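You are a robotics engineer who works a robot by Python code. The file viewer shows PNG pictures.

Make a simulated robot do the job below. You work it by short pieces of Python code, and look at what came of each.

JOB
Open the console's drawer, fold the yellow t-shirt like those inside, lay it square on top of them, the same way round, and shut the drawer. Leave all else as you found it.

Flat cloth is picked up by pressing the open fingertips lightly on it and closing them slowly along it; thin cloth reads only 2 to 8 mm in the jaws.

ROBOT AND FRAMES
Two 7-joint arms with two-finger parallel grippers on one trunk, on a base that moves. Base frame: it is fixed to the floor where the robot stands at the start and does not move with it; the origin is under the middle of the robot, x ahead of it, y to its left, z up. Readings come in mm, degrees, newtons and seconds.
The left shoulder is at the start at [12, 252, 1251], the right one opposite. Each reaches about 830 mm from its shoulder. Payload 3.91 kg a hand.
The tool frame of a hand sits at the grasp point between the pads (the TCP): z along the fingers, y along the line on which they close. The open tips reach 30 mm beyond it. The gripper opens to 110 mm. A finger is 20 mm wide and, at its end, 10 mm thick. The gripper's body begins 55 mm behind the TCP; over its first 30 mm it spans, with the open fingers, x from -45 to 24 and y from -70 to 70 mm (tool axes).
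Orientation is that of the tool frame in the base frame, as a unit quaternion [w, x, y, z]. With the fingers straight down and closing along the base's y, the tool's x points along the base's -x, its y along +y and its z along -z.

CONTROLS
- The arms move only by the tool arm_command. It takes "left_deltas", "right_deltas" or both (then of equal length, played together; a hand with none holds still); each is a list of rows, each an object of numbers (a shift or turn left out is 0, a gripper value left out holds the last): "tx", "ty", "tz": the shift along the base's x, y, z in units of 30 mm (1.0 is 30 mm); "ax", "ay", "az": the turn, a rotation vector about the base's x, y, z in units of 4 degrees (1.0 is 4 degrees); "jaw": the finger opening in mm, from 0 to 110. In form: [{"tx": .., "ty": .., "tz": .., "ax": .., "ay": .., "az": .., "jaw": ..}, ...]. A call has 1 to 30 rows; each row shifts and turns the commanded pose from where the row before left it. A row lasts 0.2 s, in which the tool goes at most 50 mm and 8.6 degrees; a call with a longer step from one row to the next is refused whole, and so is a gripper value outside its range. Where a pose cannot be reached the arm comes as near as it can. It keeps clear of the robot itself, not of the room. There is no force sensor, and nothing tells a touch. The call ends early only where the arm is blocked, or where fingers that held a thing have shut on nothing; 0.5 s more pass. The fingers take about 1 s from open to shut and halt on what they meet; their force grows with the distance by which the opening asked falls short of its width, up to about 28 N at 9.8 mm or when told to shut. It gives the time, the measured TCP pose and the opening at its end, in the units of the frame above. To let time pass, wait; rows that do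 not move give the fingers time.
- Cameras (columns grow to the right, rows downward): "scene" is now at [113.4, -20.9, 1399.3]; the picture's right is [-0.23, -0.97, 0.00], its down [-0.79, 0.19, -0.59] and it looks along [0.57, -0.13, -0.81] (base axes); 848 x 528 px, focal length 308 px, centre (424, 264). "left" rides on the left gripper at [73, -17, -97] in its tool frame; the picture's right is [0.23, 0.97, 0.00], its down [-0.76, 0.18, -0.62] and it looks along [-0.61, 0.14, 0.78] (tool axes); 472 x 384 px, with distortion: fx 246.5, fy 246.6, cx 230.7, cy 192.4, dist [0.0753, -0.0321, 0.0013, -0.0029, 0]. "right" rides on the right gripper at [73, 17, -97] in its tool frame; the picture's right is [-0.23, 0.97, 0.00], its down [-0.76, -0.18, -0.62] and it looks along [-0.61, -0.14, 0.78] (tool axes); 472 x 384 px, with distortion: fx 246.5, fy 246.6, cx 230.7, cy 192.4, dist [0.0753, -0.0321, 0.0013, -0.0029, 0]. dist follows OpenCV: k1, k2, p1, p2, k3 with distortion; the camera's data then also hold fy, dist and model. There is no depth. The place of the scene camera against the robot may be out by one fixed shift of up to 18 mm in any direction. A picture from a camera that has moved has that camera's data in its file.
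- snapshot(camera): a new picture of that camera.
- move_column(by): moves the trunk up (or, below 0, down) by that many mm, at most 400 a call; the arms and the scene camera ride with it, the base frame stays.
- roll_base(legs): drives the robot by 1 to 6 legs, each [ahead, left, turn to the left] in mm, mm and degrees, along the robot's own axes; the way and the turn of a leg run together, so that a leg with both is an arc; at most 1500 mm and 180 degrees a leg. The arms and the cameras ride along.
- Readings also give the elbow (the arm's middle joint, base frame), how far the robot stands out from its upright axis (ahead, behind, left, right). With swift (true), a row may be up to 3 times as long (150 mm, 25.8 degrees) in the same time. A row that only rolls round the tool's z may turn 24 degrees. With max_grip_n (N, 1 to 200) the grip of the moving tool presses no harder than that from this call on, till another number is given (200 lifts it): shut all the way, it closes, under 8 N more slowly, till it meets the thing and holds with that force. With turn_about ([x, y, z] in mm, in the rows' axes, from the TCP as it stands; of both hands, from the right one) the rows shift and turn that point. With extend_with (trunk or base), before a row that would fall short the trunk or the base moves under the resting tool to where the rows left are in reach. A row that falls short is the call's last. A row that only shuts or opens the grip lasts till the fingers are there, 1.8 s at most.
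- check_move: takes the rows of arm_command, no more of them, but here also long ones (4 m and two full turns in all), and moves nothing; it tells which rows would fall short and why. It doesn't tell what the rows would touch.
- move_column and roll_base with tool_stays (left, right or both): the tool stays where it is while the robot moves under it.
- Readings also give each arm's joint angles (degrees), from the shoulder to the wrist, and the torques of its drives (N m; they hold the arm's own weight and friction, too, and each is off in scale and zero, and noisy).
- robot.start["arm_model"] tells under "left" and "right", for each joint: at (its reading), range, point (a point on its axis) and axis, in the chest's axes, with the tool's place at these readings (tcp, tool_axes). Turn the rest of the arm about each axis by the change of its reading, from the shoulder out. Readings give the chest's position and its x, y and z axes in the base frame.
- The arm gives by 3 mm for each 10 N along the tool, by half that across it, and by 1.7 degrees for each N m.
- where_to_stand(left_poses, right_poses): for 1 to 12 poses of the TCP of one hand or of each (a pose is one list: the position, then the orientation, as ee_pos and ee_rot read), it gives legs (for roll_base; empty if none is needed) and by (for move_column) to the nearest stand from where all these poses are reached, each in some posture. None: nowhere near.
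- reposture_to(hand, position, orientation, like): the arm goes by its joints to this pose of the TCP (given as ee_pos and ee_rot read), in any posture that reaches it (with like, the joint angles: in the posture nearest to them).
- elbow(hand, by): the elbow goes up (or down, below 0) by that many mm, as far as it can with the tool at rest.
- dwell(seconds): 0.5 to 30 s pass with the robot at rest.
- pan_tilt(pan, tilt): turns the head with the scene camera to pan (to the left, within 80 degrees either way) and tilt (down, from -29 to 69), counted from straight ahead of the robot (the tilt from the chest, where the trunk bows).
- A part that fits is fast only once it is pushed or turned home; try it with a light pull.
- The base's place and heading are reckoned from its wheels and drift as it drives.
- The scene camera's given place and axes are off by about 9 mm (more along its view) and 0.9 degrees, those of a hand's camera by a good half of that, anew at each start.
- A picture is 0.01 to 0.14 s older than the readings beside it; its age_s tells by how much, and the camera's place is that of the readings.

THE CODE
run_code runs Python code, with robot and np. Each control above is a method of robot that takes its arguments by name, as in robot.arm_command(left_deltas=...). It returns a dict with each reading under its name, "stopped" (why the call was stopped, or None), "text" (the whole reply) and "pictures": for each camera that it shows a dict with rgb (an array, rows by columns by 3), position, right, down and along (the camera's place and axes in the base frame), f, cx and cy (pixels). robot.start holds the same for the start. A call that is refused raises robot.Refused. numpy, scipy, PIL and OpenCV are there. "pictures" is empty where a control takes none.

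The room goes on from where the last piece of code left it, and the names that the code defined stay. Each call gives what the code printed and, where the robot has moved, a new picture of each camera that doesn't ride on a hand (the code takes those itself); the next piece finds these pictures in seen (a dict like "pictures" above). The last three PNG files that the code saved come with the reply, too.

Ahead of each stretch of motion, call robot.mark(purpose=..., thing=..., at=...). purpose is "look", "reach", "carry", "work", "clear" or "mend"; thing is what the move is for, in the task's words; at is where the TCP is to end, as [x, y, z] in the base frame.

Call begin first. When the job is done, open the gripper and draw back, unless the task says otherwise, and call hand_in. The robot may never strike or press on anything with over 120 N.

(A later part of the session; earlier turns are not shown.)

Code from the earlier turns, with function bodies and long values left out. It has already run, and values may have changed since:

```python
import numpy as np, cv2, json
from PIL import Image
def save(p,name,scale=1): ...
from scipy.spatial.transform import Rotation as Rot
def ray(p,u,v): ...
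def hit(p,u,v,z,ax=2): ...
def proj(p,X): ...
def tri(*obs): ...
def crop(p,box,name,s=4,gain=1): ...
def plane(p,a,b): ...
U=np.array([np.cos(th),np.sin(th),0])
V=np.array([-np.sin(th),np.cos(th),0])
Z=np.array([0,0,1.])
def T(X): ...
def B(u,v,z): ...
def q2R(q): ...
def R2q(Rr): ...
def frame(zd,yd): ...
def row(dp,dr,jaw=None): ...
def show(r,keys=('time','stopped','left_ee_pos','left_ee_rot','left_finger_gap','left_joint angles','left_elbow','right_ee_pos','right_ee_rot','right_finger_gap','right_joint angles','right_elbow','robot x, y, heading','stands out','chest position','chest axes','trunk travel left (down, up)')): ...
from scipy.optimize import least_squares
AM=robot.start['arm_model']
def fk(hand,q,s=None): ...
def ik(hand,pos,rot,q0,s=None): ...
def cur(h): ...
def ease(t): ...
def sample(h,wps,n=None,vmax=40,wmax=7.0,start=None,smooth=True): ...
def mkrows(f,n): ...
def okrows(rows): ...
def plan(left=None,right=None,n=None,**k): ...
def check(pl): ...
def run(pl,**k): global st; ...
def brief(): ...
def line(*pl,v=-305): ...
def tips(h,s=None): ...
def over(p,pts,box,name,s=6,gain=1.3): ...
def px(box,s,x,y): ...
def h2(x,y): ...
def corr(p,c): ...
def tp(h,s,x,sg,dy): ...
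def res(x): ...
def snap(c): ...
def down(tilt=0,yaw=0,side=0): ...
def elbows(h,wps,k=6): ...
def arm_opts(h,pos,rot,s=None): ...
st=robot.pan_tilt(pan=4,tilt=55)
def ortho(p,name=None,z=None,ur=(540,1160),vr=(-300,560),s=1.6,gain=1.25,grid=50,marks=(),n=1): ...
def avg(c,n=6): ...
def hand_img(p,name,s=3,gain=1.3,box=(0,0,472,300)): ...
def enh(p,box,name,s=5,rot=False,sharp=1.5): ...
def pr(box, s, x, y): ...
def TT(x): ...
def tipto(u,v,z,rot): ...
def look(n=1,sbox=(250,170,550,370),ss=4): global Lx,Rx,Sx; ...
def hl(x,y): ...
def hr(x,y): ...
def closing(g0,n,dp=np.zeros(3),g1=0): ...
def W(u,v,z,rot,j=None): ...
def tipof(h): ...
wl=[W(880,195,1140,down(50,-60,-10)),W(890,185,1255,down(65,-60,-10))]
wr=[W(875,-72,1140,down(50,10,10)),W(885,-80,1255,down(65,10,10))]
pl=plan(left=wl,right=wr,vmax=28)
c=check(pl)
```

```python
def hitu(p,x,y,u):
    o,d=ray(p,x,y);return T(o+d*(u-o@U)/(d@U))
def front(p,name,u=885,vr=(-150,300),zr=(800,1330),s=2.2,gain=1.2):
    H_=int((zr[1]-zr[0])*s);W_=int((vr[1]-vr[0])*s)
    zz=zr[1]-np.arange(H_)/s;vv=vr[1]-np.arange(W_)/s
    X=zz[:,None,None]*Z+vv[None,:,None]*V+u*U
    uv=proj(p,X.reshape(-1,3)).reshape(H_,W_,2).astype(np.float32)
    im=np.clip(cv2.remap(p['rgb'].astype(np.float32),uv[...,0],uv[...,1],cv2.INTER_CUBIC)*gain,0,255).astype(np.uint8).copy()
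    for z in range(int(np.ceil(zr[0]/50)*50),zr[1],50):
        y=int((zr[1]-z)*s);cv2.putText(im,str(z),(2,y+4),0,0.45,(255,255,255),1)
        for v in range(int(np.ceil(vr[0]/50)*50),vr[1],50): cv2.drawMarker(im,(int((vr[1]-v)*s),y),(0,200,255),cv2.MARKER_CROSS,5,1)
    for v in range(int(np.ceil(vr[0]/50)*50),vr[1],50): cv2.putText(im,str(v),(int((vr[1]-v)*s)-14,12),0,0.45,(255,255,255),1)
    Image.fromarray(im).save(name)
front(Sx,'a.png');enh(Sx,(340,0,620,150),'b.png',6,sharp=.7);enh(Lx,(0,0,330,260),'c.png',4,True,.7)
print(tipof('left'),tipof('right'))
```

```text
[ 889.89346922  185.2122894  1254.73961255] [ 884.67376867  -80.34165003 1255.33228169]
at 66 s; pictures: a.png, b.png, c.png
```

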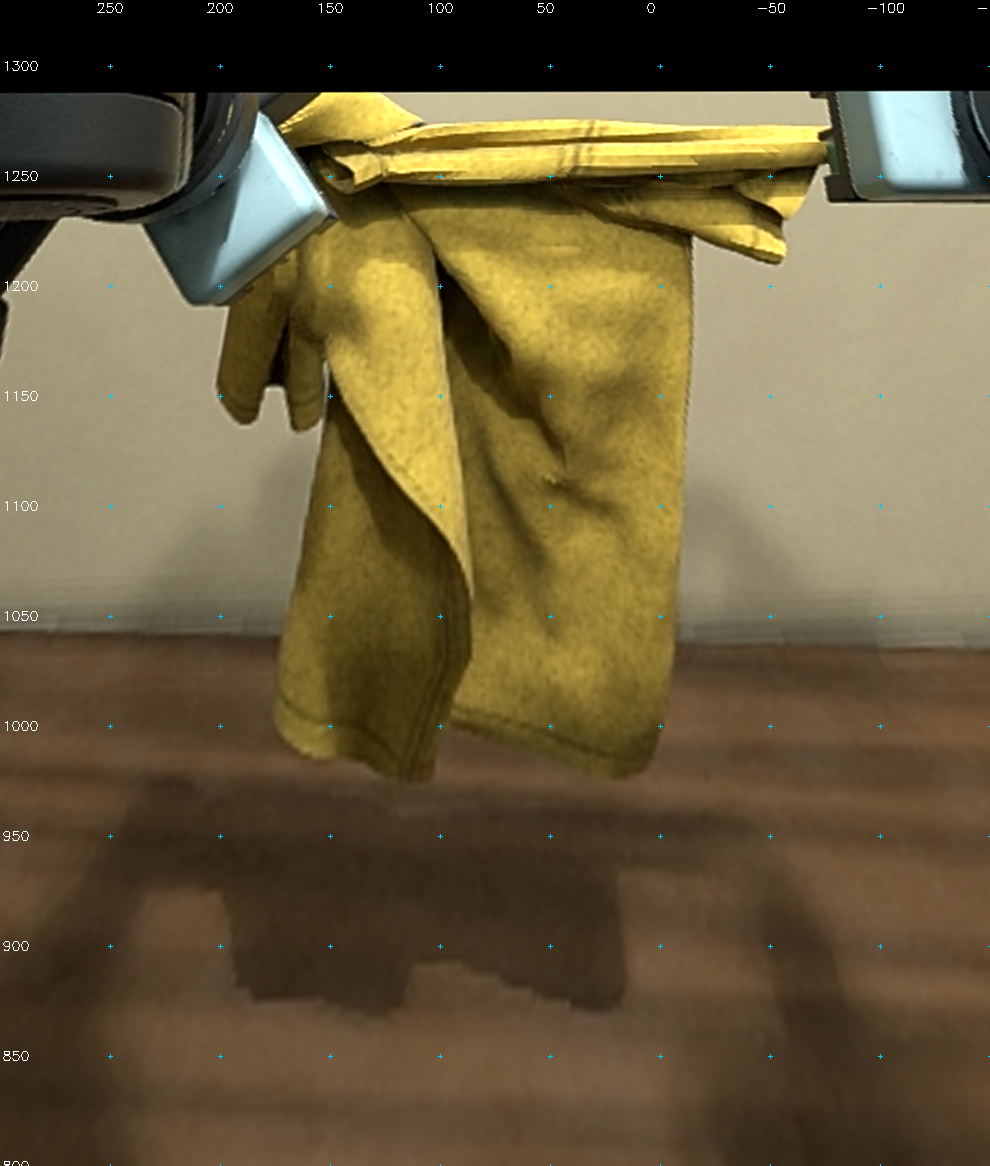

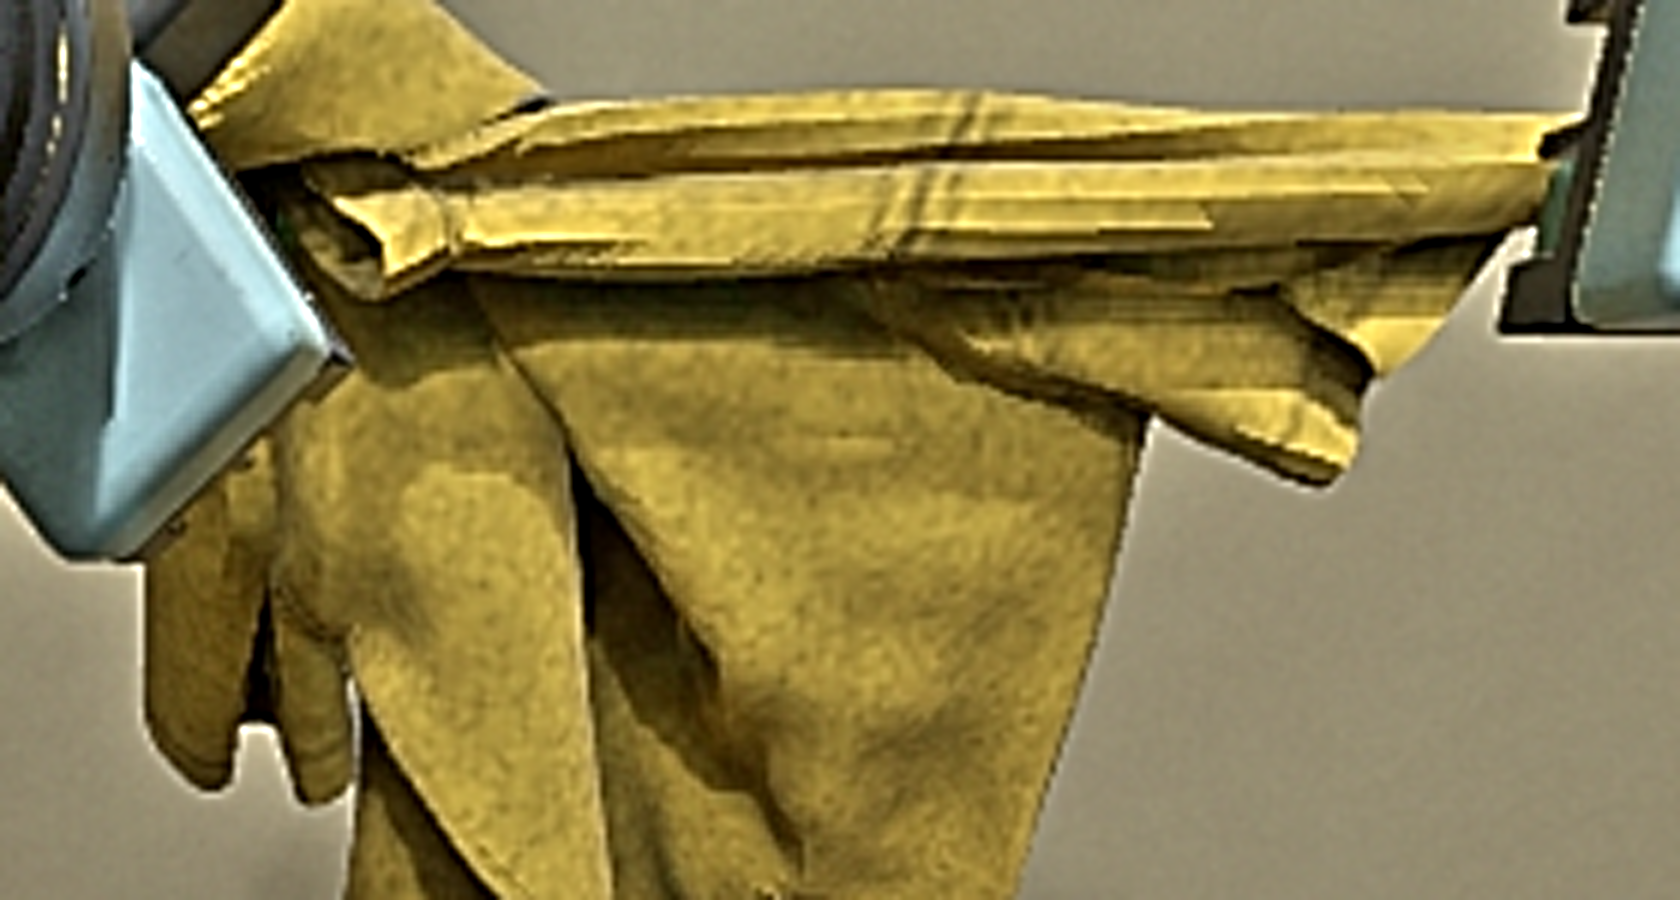

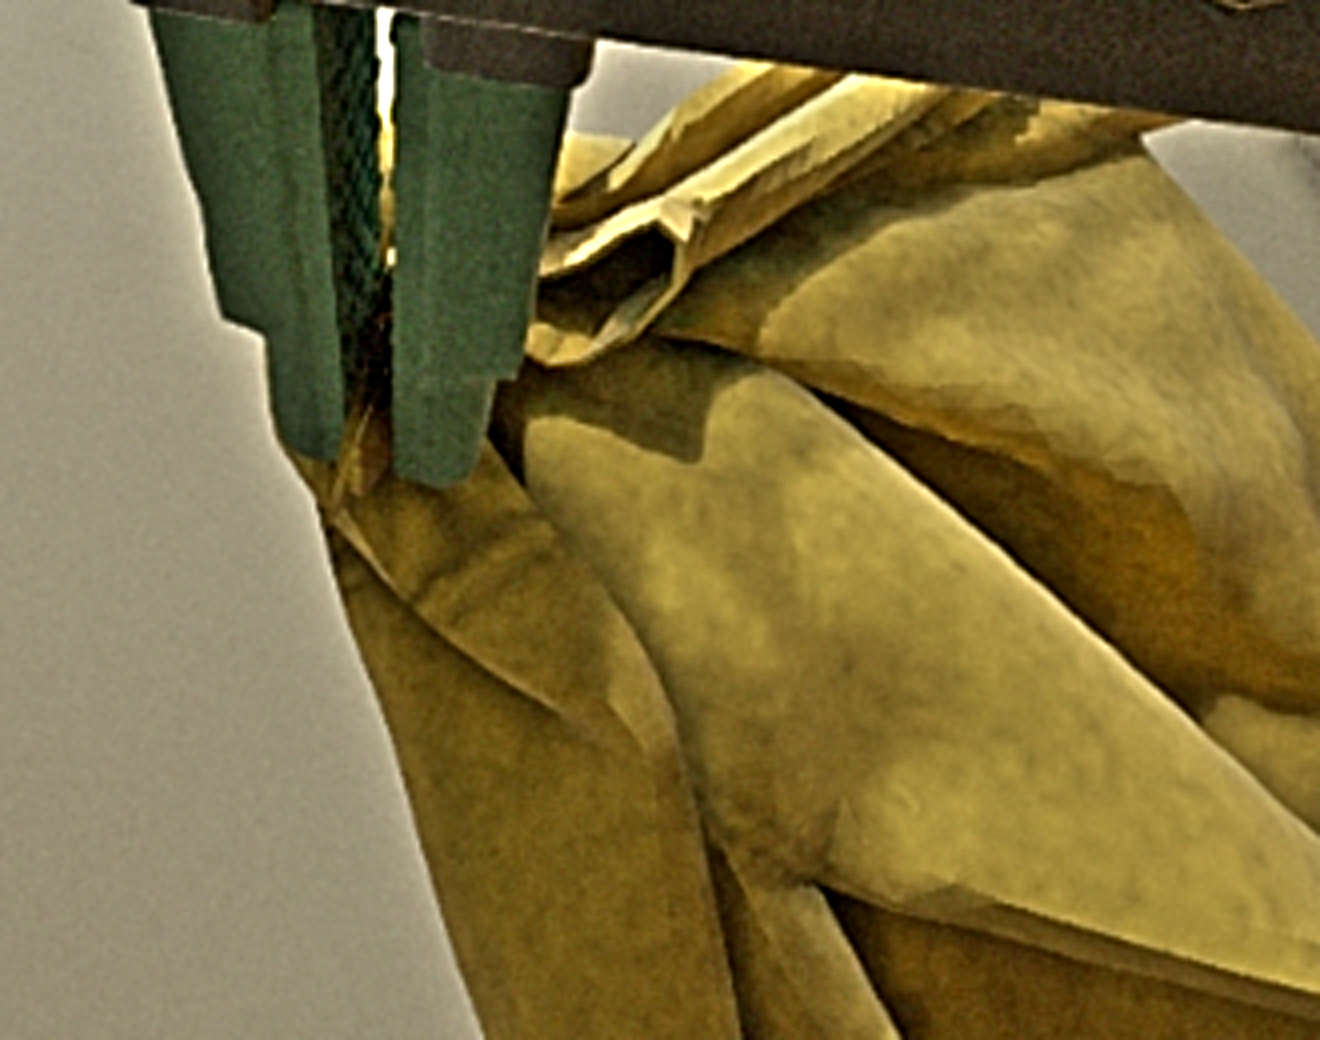

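```python
wl=[W(950,215,1120,down(50,-60,-10)),W(915,200,1040,down(35,-60,-10)),W(800,165,905,down(15,-58,-10)),W(700,135,822,down(0,-55,-10))]
wr=[W(945,-48,1120,down(50,10,10)),W(910,-62,1040,down(35,10,10)),W(795,-97,905,down(15,10,10)),W(695,-127,826,down(0,10,10))]
pl=plan(left=wl,right=wr,vmax=30);c=check(pl);print(c);elbows('left',wl,4);elbows('right',wr,3)
```

```text
(20, 'every row is in reach')
   left [ 863.  187. 1267.] [113.  35. -86. 121.  39. -86.  34.] 0.0 elb [ 649.  505. 1317.]
   left [ 926.  218. 1151.] [103.  38. -91. 107.  44. -69.  25.] 0.0 elb [ 649.  519. 1265.]
   left [ 882.  198. 1037.] [ 95.  35. -94. 105.  57. -68.  21.] 0.0 elb [ 656.  506. 1227.]
   left [796. 171. 938.] [ 87.  32. -97. 107.  60. -68.  26.] 0.0 elb [ 655.  492. 1179.]
   left [700. 140. 852.] [  77.   27. -101.  106.   65.  -66.   30.] 0.0 elb [ 649.  465. 1124.]
   right [ 857.  -82. 1268.] [ 76.  33. -42. 125.  28. -97.  51.] 0.0 elb [ 627. -329. 1153.]
   right [ 917.  -54. 1113.] [ 67.  28. -48. 106.  33. -87.  46.] 0.0 elb [ 622. -300. 1105.]
   right [823. -91. 970.] [ 53.  37. -48. 111.  47. -89.  44.] 0.0 elb [ 559. -345. 1060.]
   right [ 695. -132.  856.] [ 37.  47. -51. 114.  57. -86.  41.] 0.0 elb [ 482. -389. 1043.]
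at 66 s; pictures: scene
```

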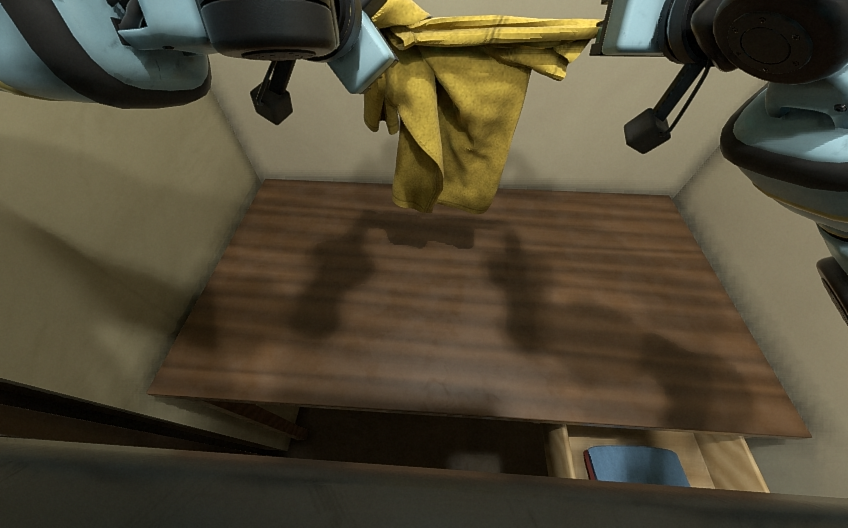

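```python
wl=[W(950,225,1120,down(50,-60,-10)),W(915,215,1040,down(35,-60,-10)),W(800,190,915,down(15,-58,-10)),W(705,118,822,down(0,-55,-10))]
wr=[W(945,-38,1120,down(50,10,10)),W(910,-47,1040,down(35,10,10)),W(795,-72,915,down(15,10,10)),W(700,-144,826,down(0,10,10))]
pl=plan(left=wl,right=wr,vmax=30);c=check(pl);print(c)
robot.mark(purpose='work',thing="yellow t-shirt (drape on the console)",at=list(wl[-1][0]))
if c[1].startswith('every'): run(pl);brief()
look(sbox=(280,190,620,410))
```

```text
(20, 'every row is in reach')
t 70.5 stopped None chest [ 340.   93. 1254.] base [320.1, 165.2, 11.9]
left [705.4 122.9 851.5] z [-0.01 -0.17 -0.98] y [ 0.82  0.56 -0.1 ] gap 4.6 elb [ 654.  448. 1124.] q [77.0, 24.0, -100.7, 103.1, 66.0, -66.2, 29.5] tq [16.17, -1.21, 8.36, 5.18, 0.26, 0.19, -0.24]
right [ 700.1 -149.1  854.5] z [ 0.    0.17 -0.99] y [-0.17  0.97  0.17] gap 1.9 elb [ 477. -396. 1048.] q [36.7, 48.5, -49.2, 113.1, 57.8, -84.9, 38.2] tq [11.1, 7.88, 5.79, 3.63, -0.04, -0.14, 0.14]
at 71 s; pictures: scene, hands.png, scene.png
```

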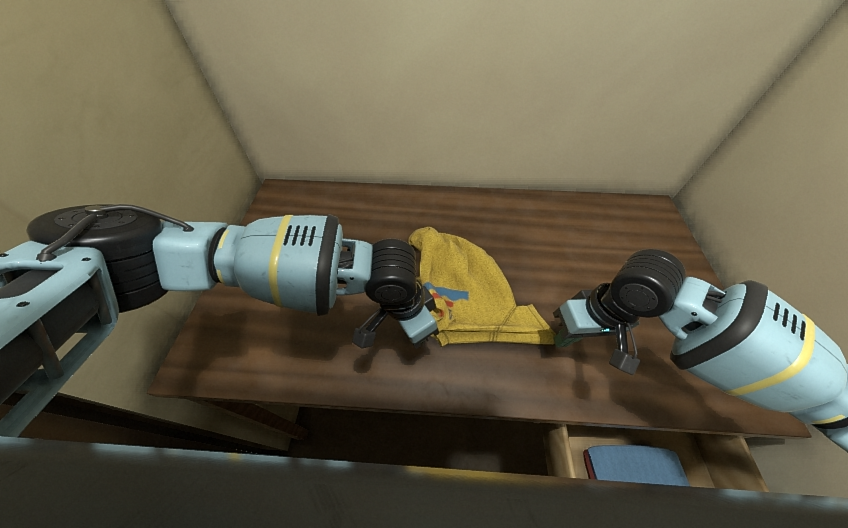

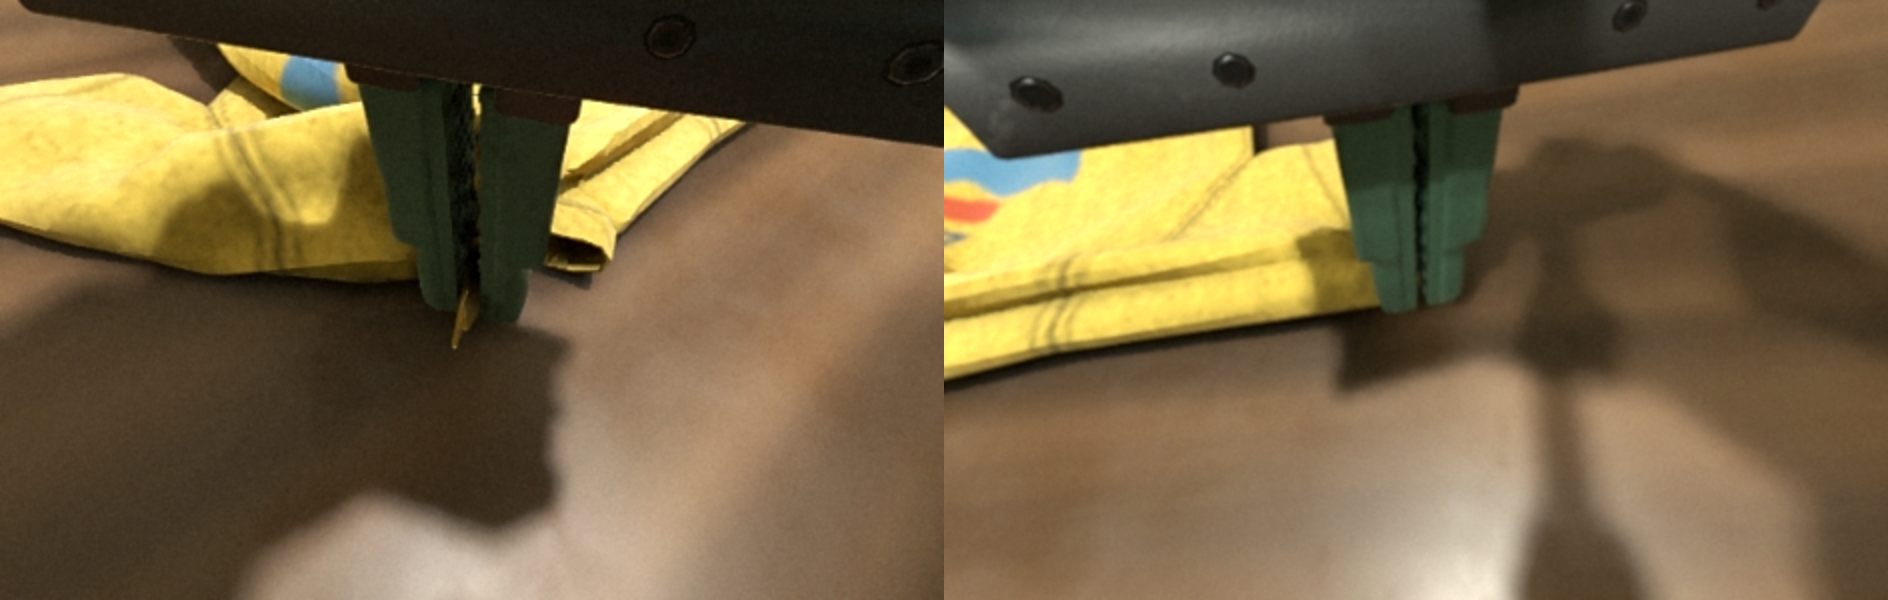

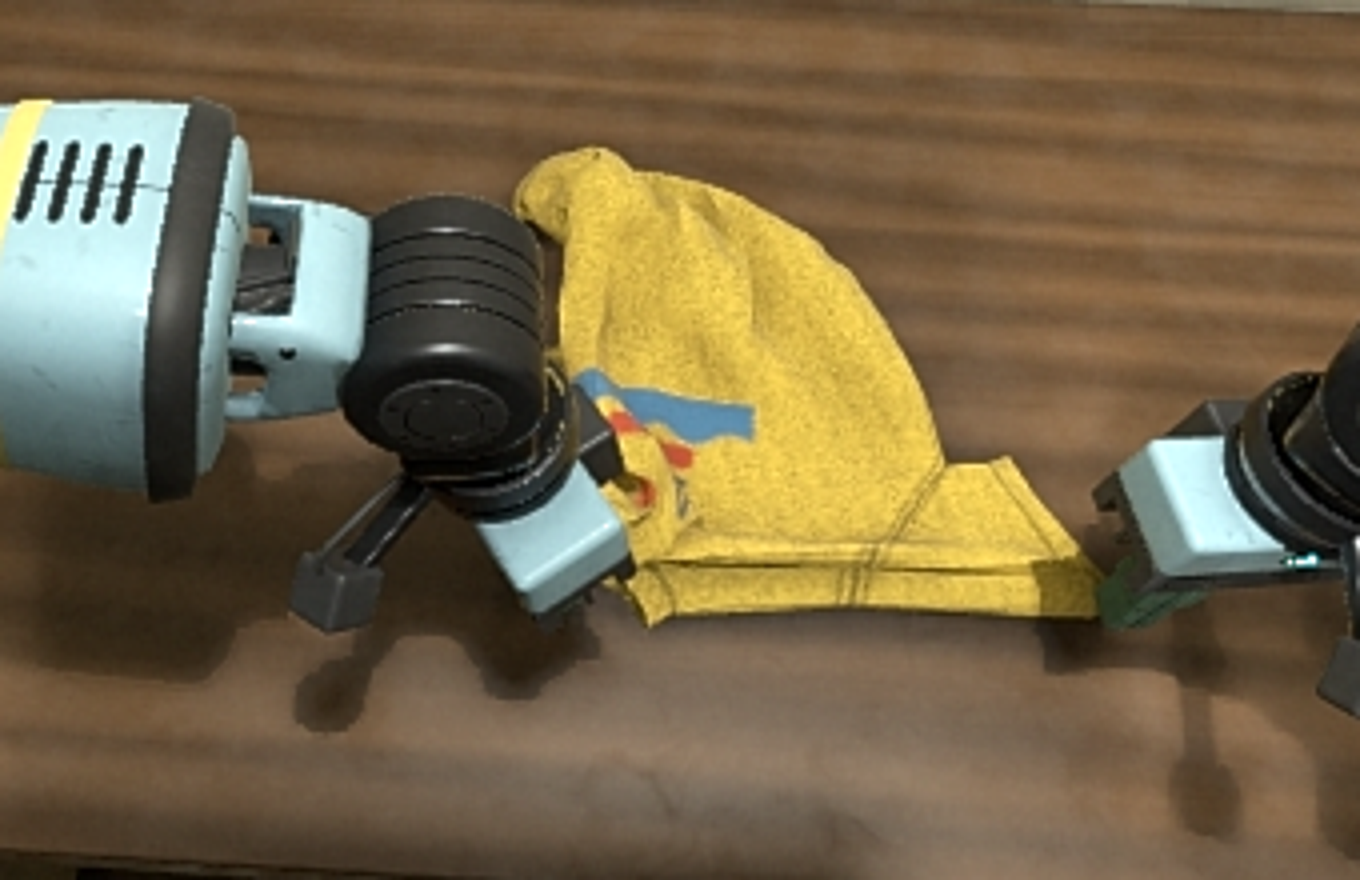

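```python
robot.mark(purpose='reach',thing="yellow t-shirt's second sleeve",at=list(tipto(790,225,900,down(10,-20))))
p,r_=cur('left')
run({'left_deltas':[row(2*Z,Rot.identity(),18),row(4*Z,Rot.identity(),30)]})
wl=[W(706,122,870,down(0,-52,-8),36),W(790,225,900,down(10,-20),46)]
run(plan(left=wl,vmax=30));brief()
look(sbox=(280,190,620,410))
ortho(Lx,'a.png',z=810,ur=(720,1000),vr=(50,380),s=3,gain=1)
```

```text
t 73.6 stopped None chest [ 340.   92. 1254.] base [320.1, 165.2, 11.9]
left [786.  225.3 929.9] z [ 0.17  0.   -0.99] y [0.33 0.94 0.06] gap 44.6 elb [ 645.  507. 1178.] q [85.5, 35.3, -95.9, 107.0, 65.0, -77.7, 56.8] tq [17.06, -0.99, 8.72, 4.03, 0.0, -0.05, -0.11]
right [ 700.4 -149.3  854.7] z [ 0.    0.17 -0.99] y [-0.17  0.97  0.17] gap 1.9 elb [ 478. -396. 1048.] q [36.7, 48.4, -49.2, 113.0, 57.8, -84.9, 38.1] tq [10.5, 7.81, 5.92, 4.32, -0.02, 0.02, 0.3]
at 74 s; pictures: scene, hands.png, scene.png, a.png
```

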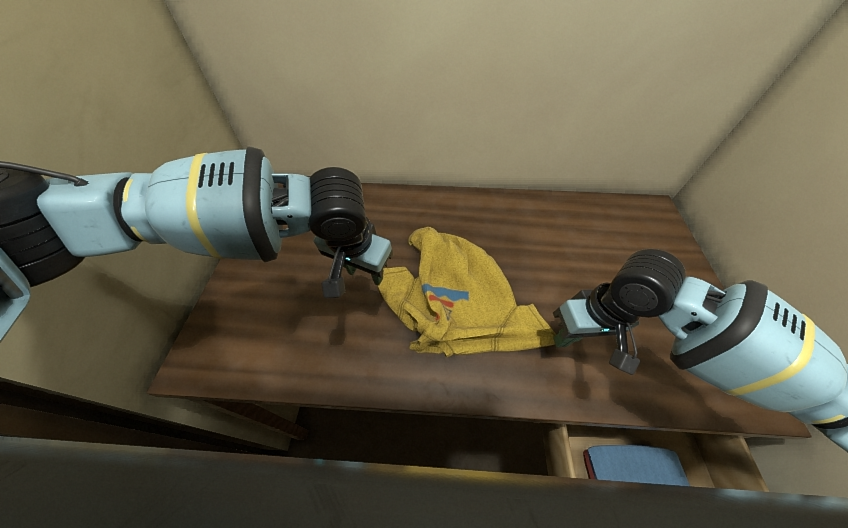

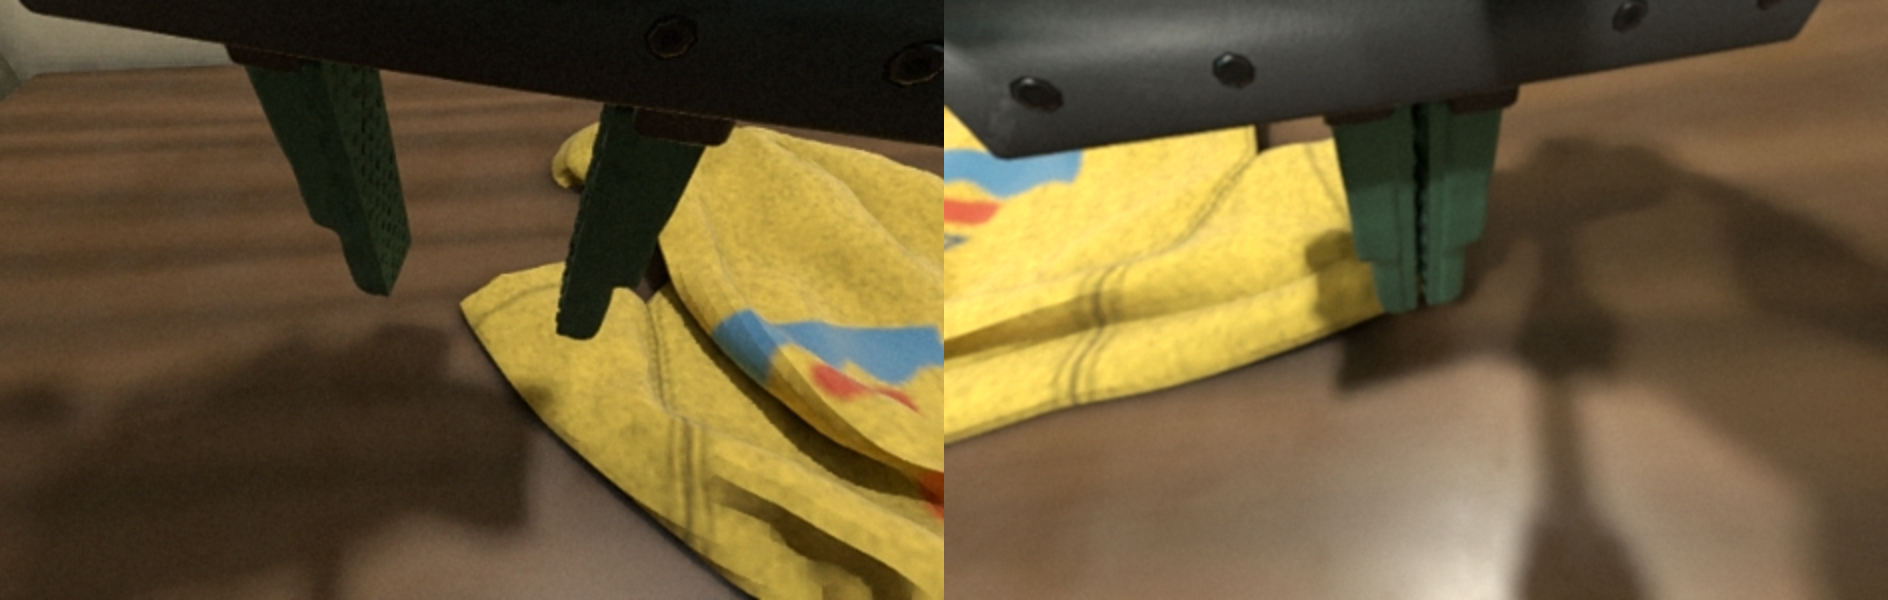

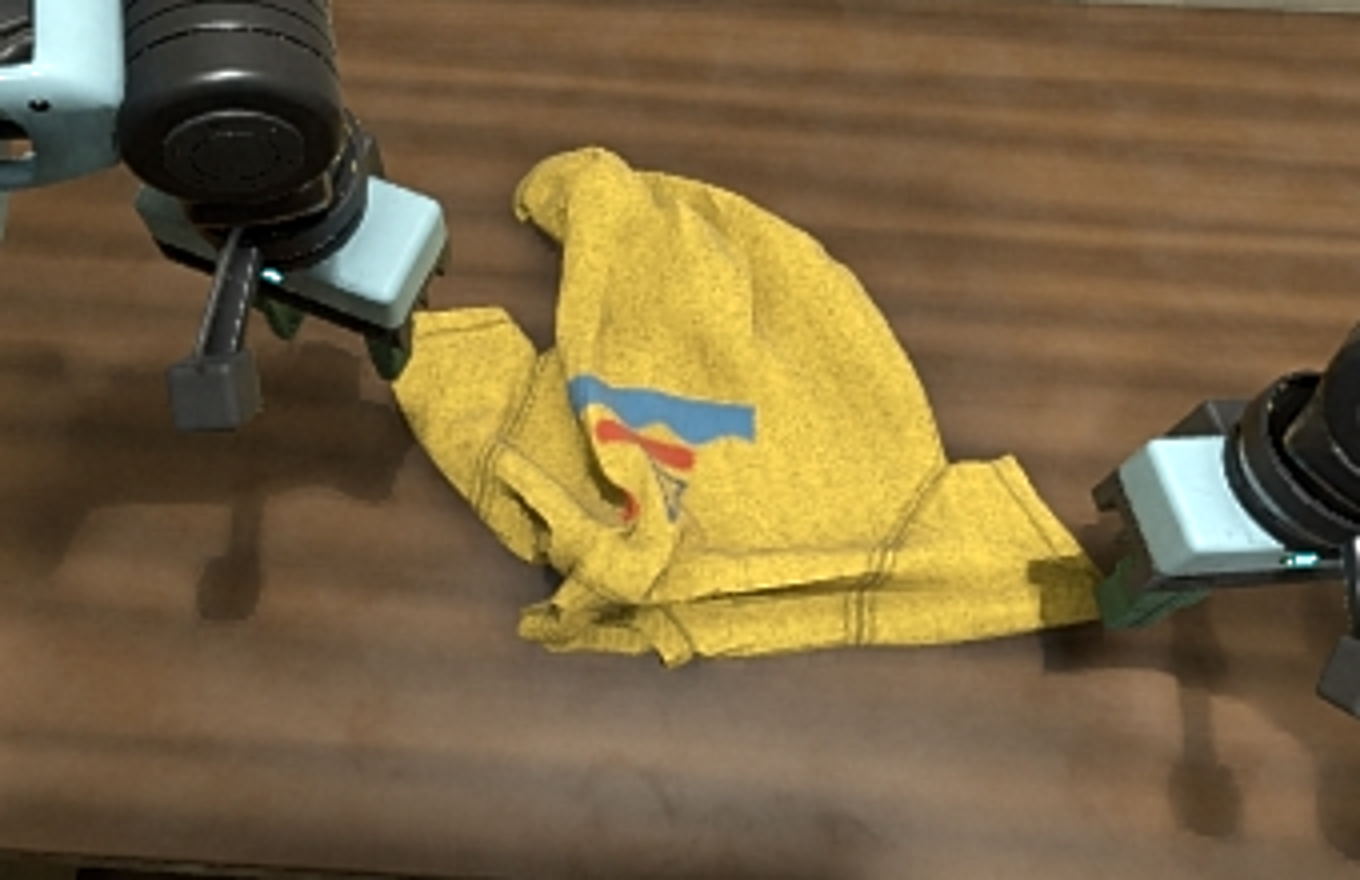

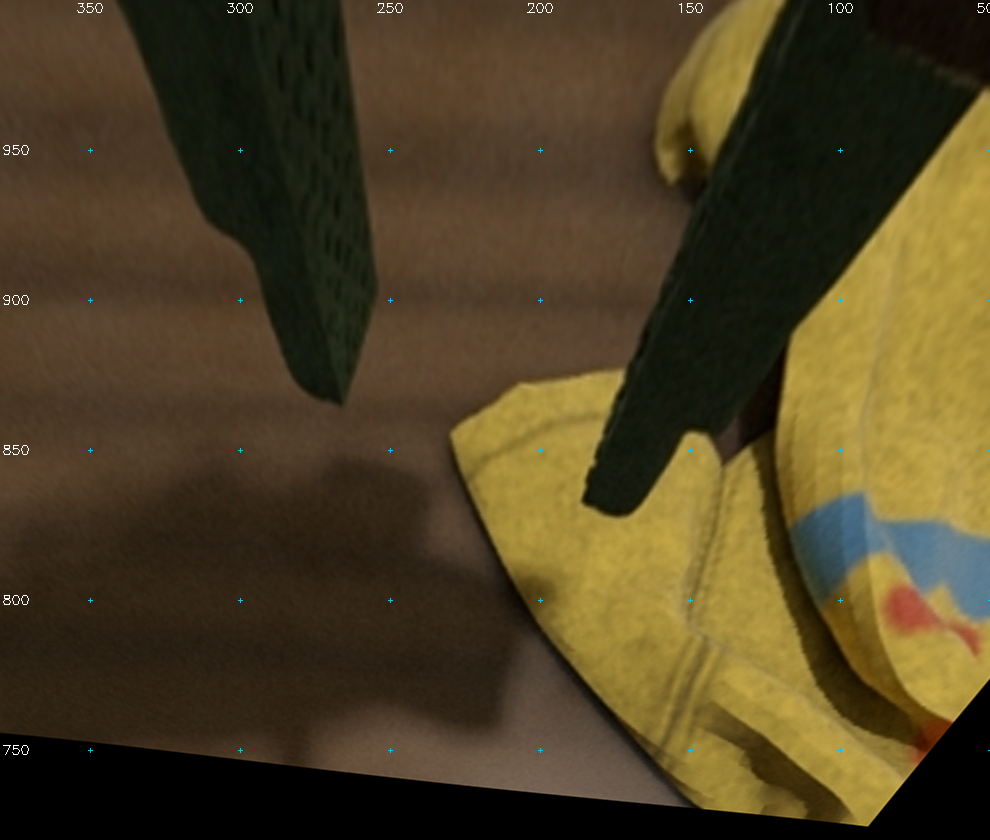

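```python
RL=down(0,-62)
wl=[W(850,217,830,RL,44),W(853,216,801,RL,44)]
robot.mark(purpose='reach',thing="yellow t-shirt's second sleeve",at=list(wl[-1][0]))
run(plan(left=wl,vmax=20));brief();print(tipof('left'))
Lx=snap('left');hand_img(Lx,'a.png',2,1.15)
```

```text
t 76.0 stopped None chest [ 338.   93. 1255.] base [320.0, 165.2, 11.9]
left [852.4 216.2 835.9] z [-0.   -0.01 -1.  ] y [ 0.88  0.47 -0.01] gap 44.6 elb [ 665.  433. 1141.] q [80.2, 21.4, -99.2, 71.4, 77.8, -68.8, -7.8] tq [14.1, -2.13, 4.81, 2.26, 0.01, 0.25, -0.1]
right [ 699.6 -148.8  854.6] z [ 0.    0.17 -0.99] y [-0.17  0.97  0.17] gap 1.9 elb [ 477. -395. 1049.] q [36.6, 48.4, -49.3, 112.8, 57.8, -84.8, 38.1] tq [10.39, 7.69, 5.06, 3.8, -0.09, 0.1, 0.26]
[852.34359541 215.81688701 805.90203817]
at 76 s; pictures: scene, a.png
```

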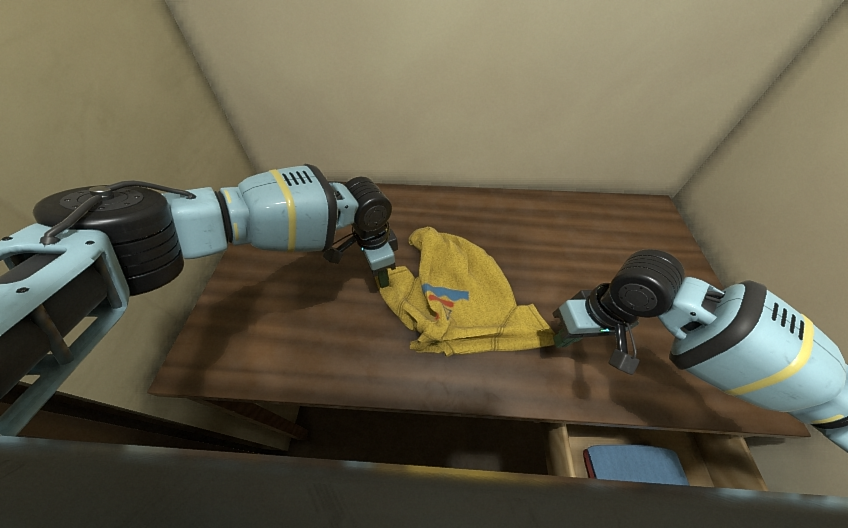

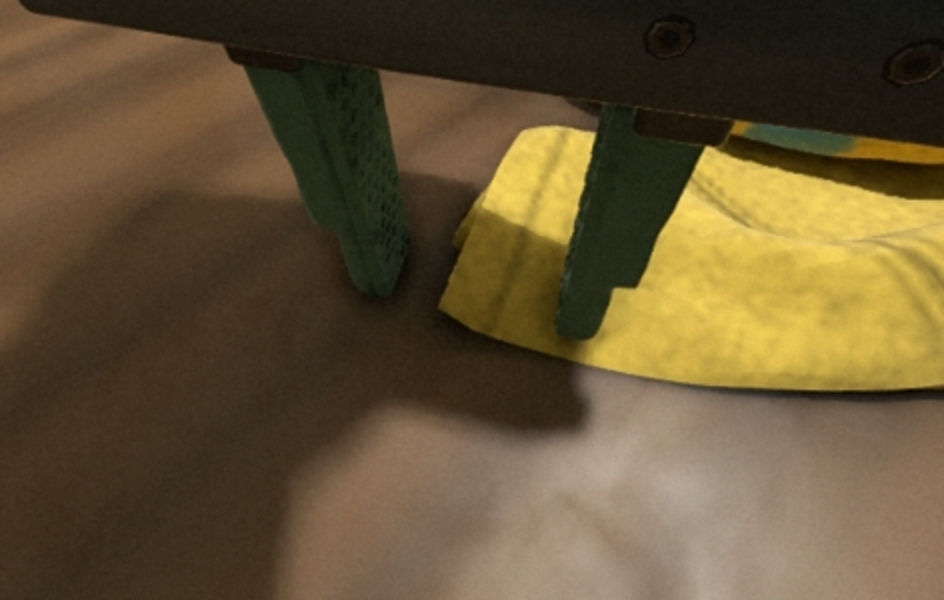

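```python
robot.mark(purpose='work',thing="yellow t-shirt (pinch the second sleeve)",at=st['left_ee_pos'])
yl=RL.apply([0,1,0])
t0=st['time']
run({'left_deltas':closing(44,7,-4*yl+1.5*Z)+[dict(jaw=0)]});brief();print(st['time']-t0)
Lx=snap('left');hand_img(Lx,'a.png',2,1.15)
```

```text
t 78.3 stopped None chest [ 339.   92. 1255.] base [320.1, 165.2, 11.9]
left [850.  212.9 836.4] z [ 0.   -0.01 -1.  ] y [ 0.89  0.46 -0.  ] gap 3.1 elb [ 665.  433. 1141.] q [80.3, 21.4, -99.3, 72.4, 77.1, -69.1, -6.7] tq [15.38, -0.69, 4.8, 2.5, -0.01, -0.06, -0.04]
right [ 700.5 -149.2  855.2] z [ 0.    0.17 -0.99] y [-0.17  0.97  0.17] gap 1.9 elb [ 478. -396. 1048.] q [36.7, 48.4, -49.3, 113.0, 57.8, -84.9, 38.1] tq [11.11, 8.21, 5.36, 4.06, -0.04, 0.01, 0.21]
2.299999999999997
at 78 s; pictures: scene, a.png
```

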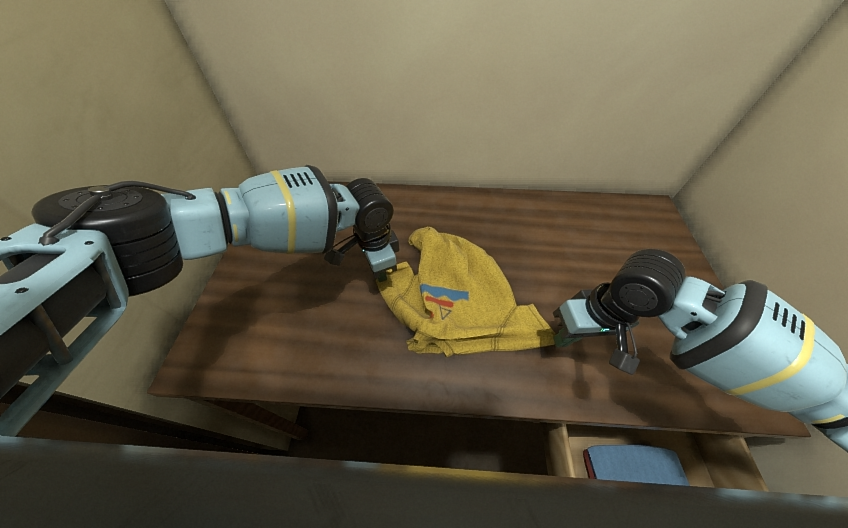

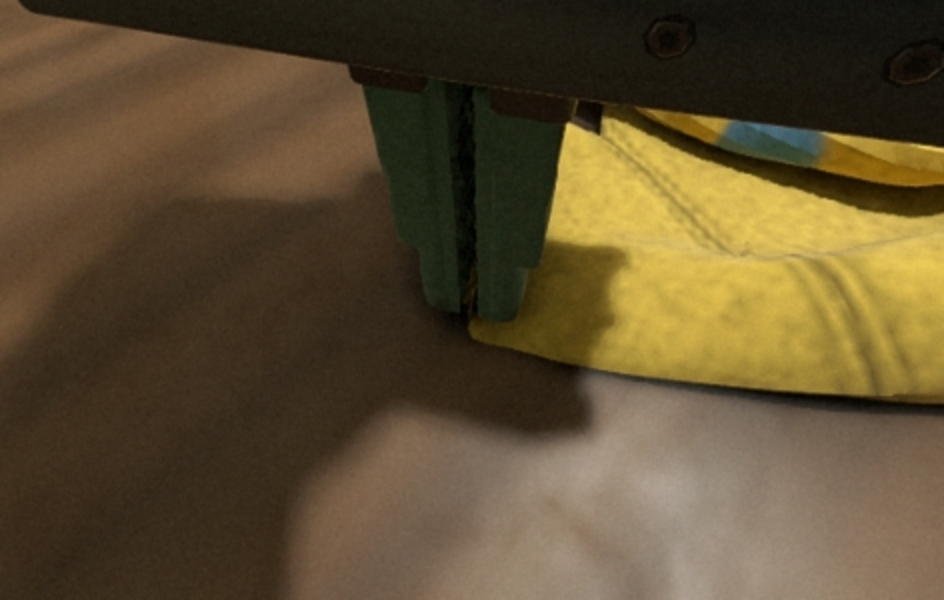

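```python
wl=[W(845,215,860,down(5,-50,-3)),W(830,225,1010,down(25,-20,-12)),W(840,235,1190,down(50,-5,-15))]
wr=[W(725,-146,870,down(5,10,10)),W(800,-165,1010,down(25,8,12)),W(840,-185,1190,down(50,5,15))]
pl=plan(left=wl,right=wr,vmax=30);c=check(pl);print(c);elbows('left',wl,4)
robot.mark(purpose='work',thing="yellow t-shirt (lift and spread)",at=list(wl[-1][0]))
if c[1].startswith('every'): run(pl);brief()
look(sbox=(230,20,680,360),ss=3)
```

```text
(15, 'every row is in reach')
   left [850. 213. 836.] [ 80.  21. -99.  72.  77. -69.  -7.] 0.0 elb [ 665.  433. 1141.]
   left [838. 219. 916.] [ 85.  32. -95.  93.  71. -70.  21.] 0.0 elb [ 652.  492. 1174.]
   left [821. 227. 990.] [ 87.  41. -90. 110.  64. -70.  47.] 0.0 elb [ 629.  538. 1195.]
   left [ 817.  233. 1084.] [ 92.  47. -83. 123.  56. -75.  68.] 0.0 elb [ 614.  563. 1220.]
   left [ 817.  240. 1209.] [100.  48. -75. 130.  51. -83.  84.] 0.0 elb [ 612.  567. 1260.]
t 81.9 stopped None chest [ 340.   93. 1254.] base [320.1, 165.2, 11.9]
left [ 815.9  241.  1204.4] z [ 0.76 -0.16 -0.62] y [ 0.05  0.98 -0.19] gap 2.9 elb [ 611.  569. 1263.] q [101.2, 48.1, -76.6, 130.5, 51.6, -82.9, 84.9] tq [14.49, -0.75, 8.87, 0.77, -0.61, 0.25, -0.12]
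right [ 817.2 -190.1 1208.4] z [ 0.76  0.17 -0.62] y [-0.06  0.98  0.2 ] gap 1.9 elb [ 529. -424. 1141.] q [60.6, 53.9, -25.7, 129.0, 54.4, -88.2, 51.6] tq [13.0, 6.95, 5.92, 0.67, -0.72, 0.66, 0.21]
at 84 s; pictures: scene, hands.png, scene.png
```

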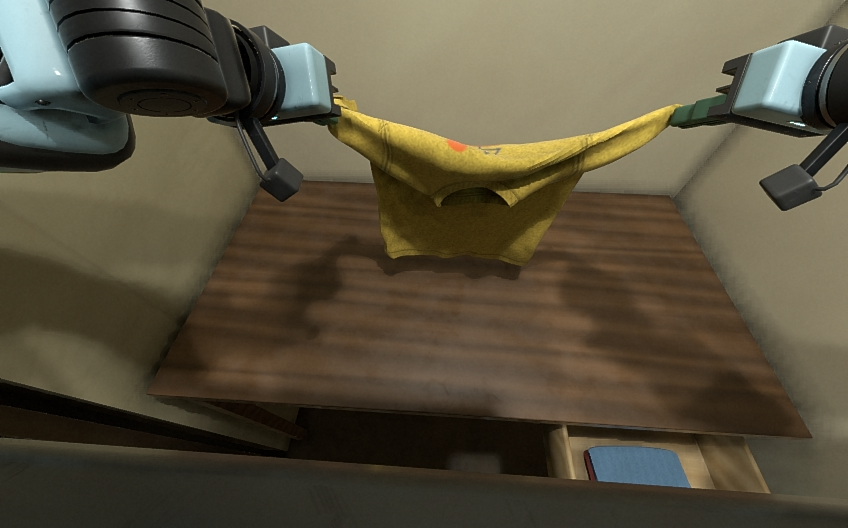

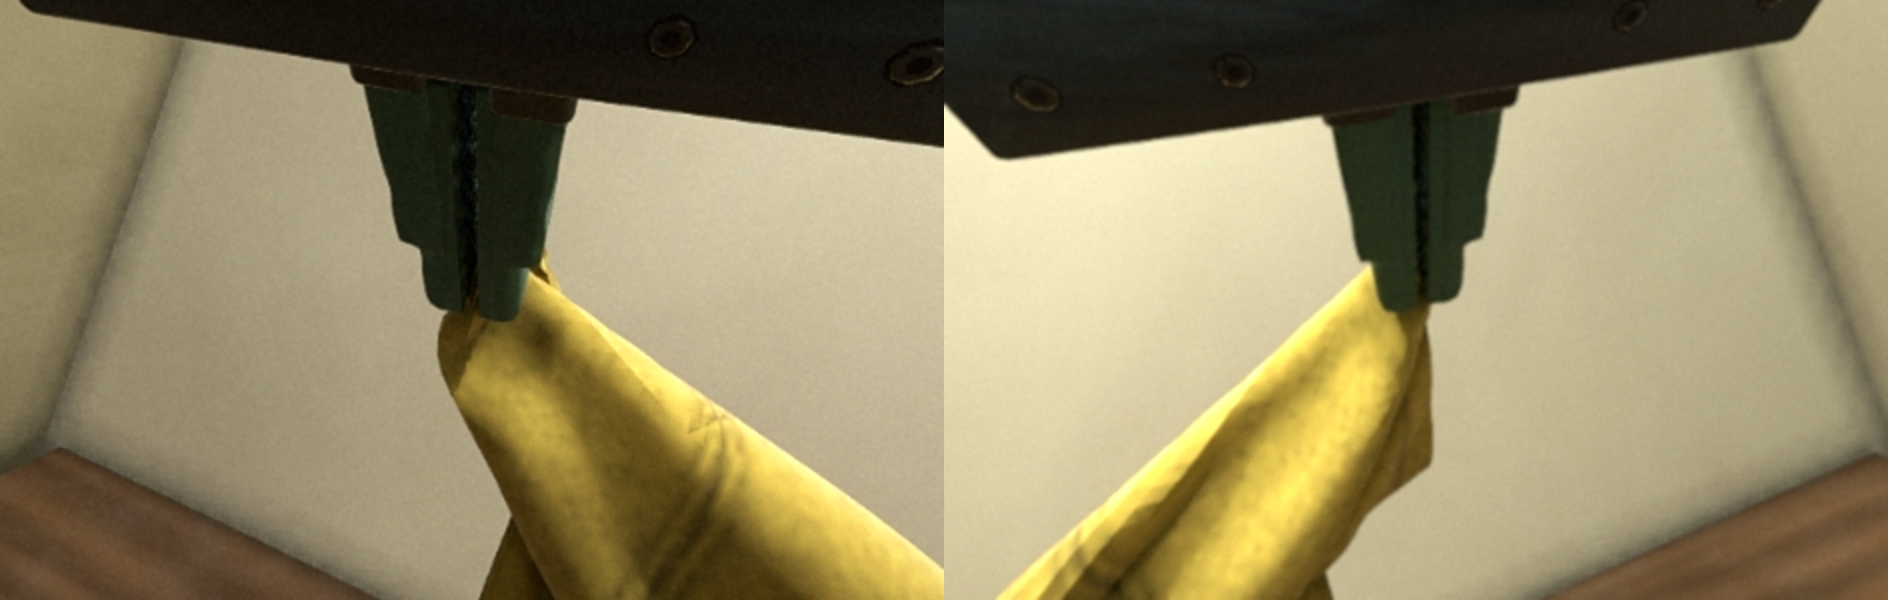

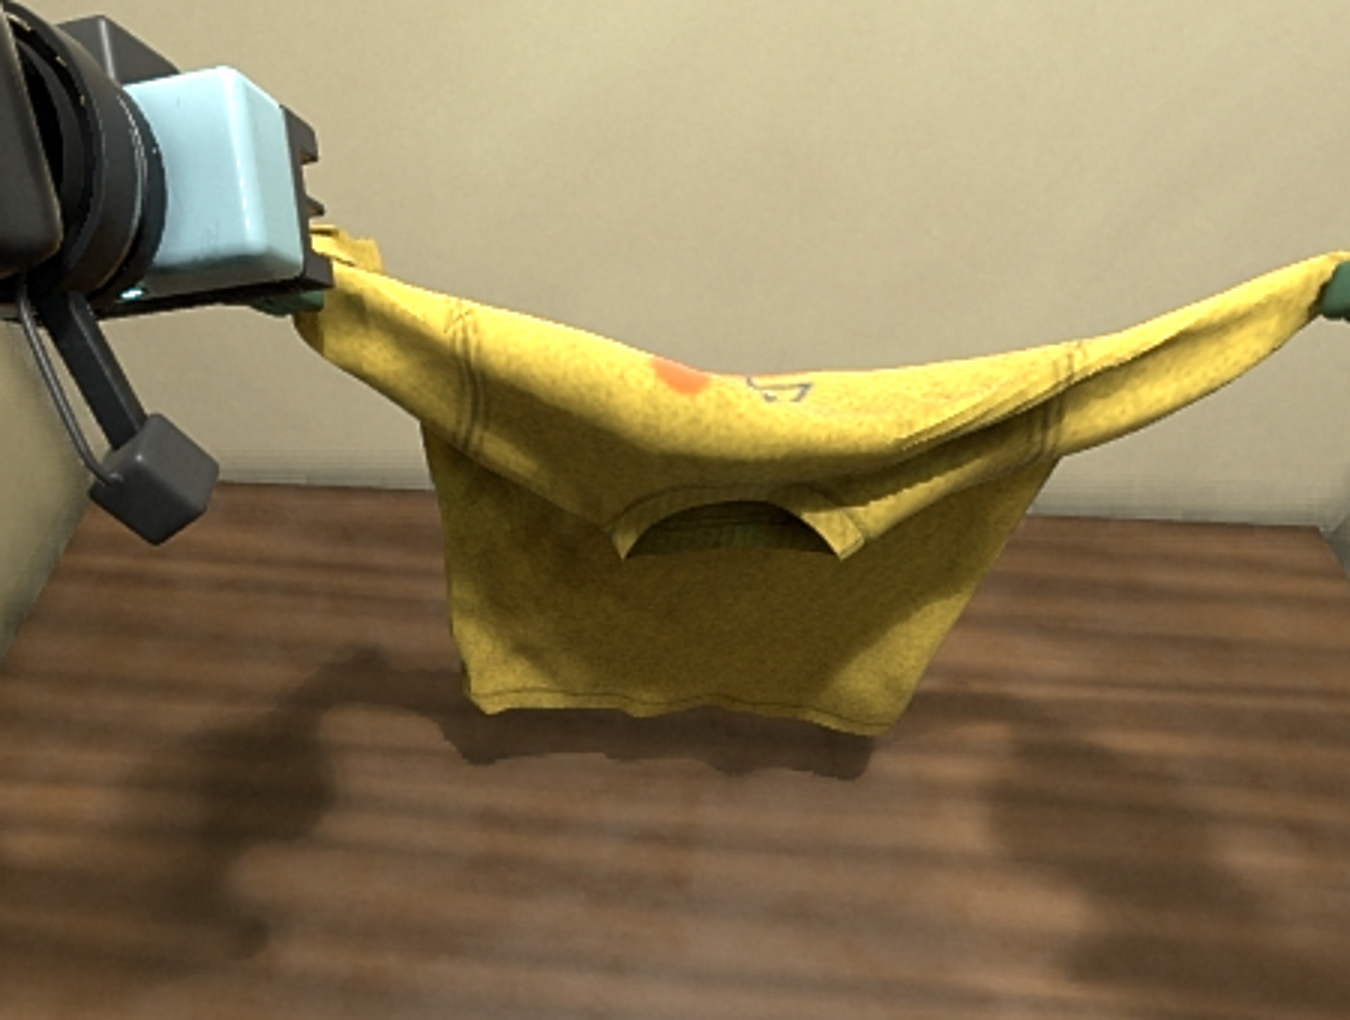

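```python
front(Sx,'a.png',u=840,vr=(-250,300),zr=(780,1280),s=1.8)
def swivel(h,pos,rot,s=None):
    s=s or st;lo,hi=np.array(AM[h]['range']).T;q=np.array(s[h+'_joint angles']);out=[]
    q,e=ik(h,pos,rot,q,s)
    if e>3: return 'unreachable %.0f'%e
    for k in range(14):
        ez=fk(h,q,s)[2][3][2]-35
        def f(x):
            p,r,pts=fk(h,x,s);return np.r_[p-pos,200*(r*rot.inv()).as_rotvec(),0.05*(pts[3][2]-ez),0.002*(x-q)]
        if k%2==0: out.append((q.round().tolist(),T(fk(h,q,s)[2][3]).tolist()))
        q2=least_squares(f,np.clip(q,lo+.5,hi-.5),bounds=(lo,hi)).x
        if np.abs(q2-q).max()<1: break
        q=q2
    return '\n'.join(map(str,out))
print(swivel('left',*cur('left')))
for rot in (down(25,0,-20),down(30,0,-45)):
    print(swivel('left',tipto(680,215,1130,rot),rot));print()
rot=down(25,0,20);print(swivel('right',tipto(680,-210,1130,rot),rot))
```

```text
([101.0, 48.0, -77.0, 130.0, 52.0, -83.0, 85.0], [611.0, 569.0, 1263.0])
([84.0, 43.0, -57.0, 130.0, 47.0, -94.0, 75.0], [623.0, 548.0, 1193.0])
([69.0, 33.0, -39.0, 130.0, 38.0, -105.0, 63.0], [629.0, 503.0, 1123.0])
([59.0, 17.0, -25.0, 130.0, 25.0, -115.0, 46.0], [626.0, 426.0, 1059.0])
unreachable 11

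unreachable 37

([58.0, 92.0, -33.0, 142.0, 95.0, -68.0, 56.0], [372.0, -493.0, 1266.0])
at 84 s; pictures: a.png
```

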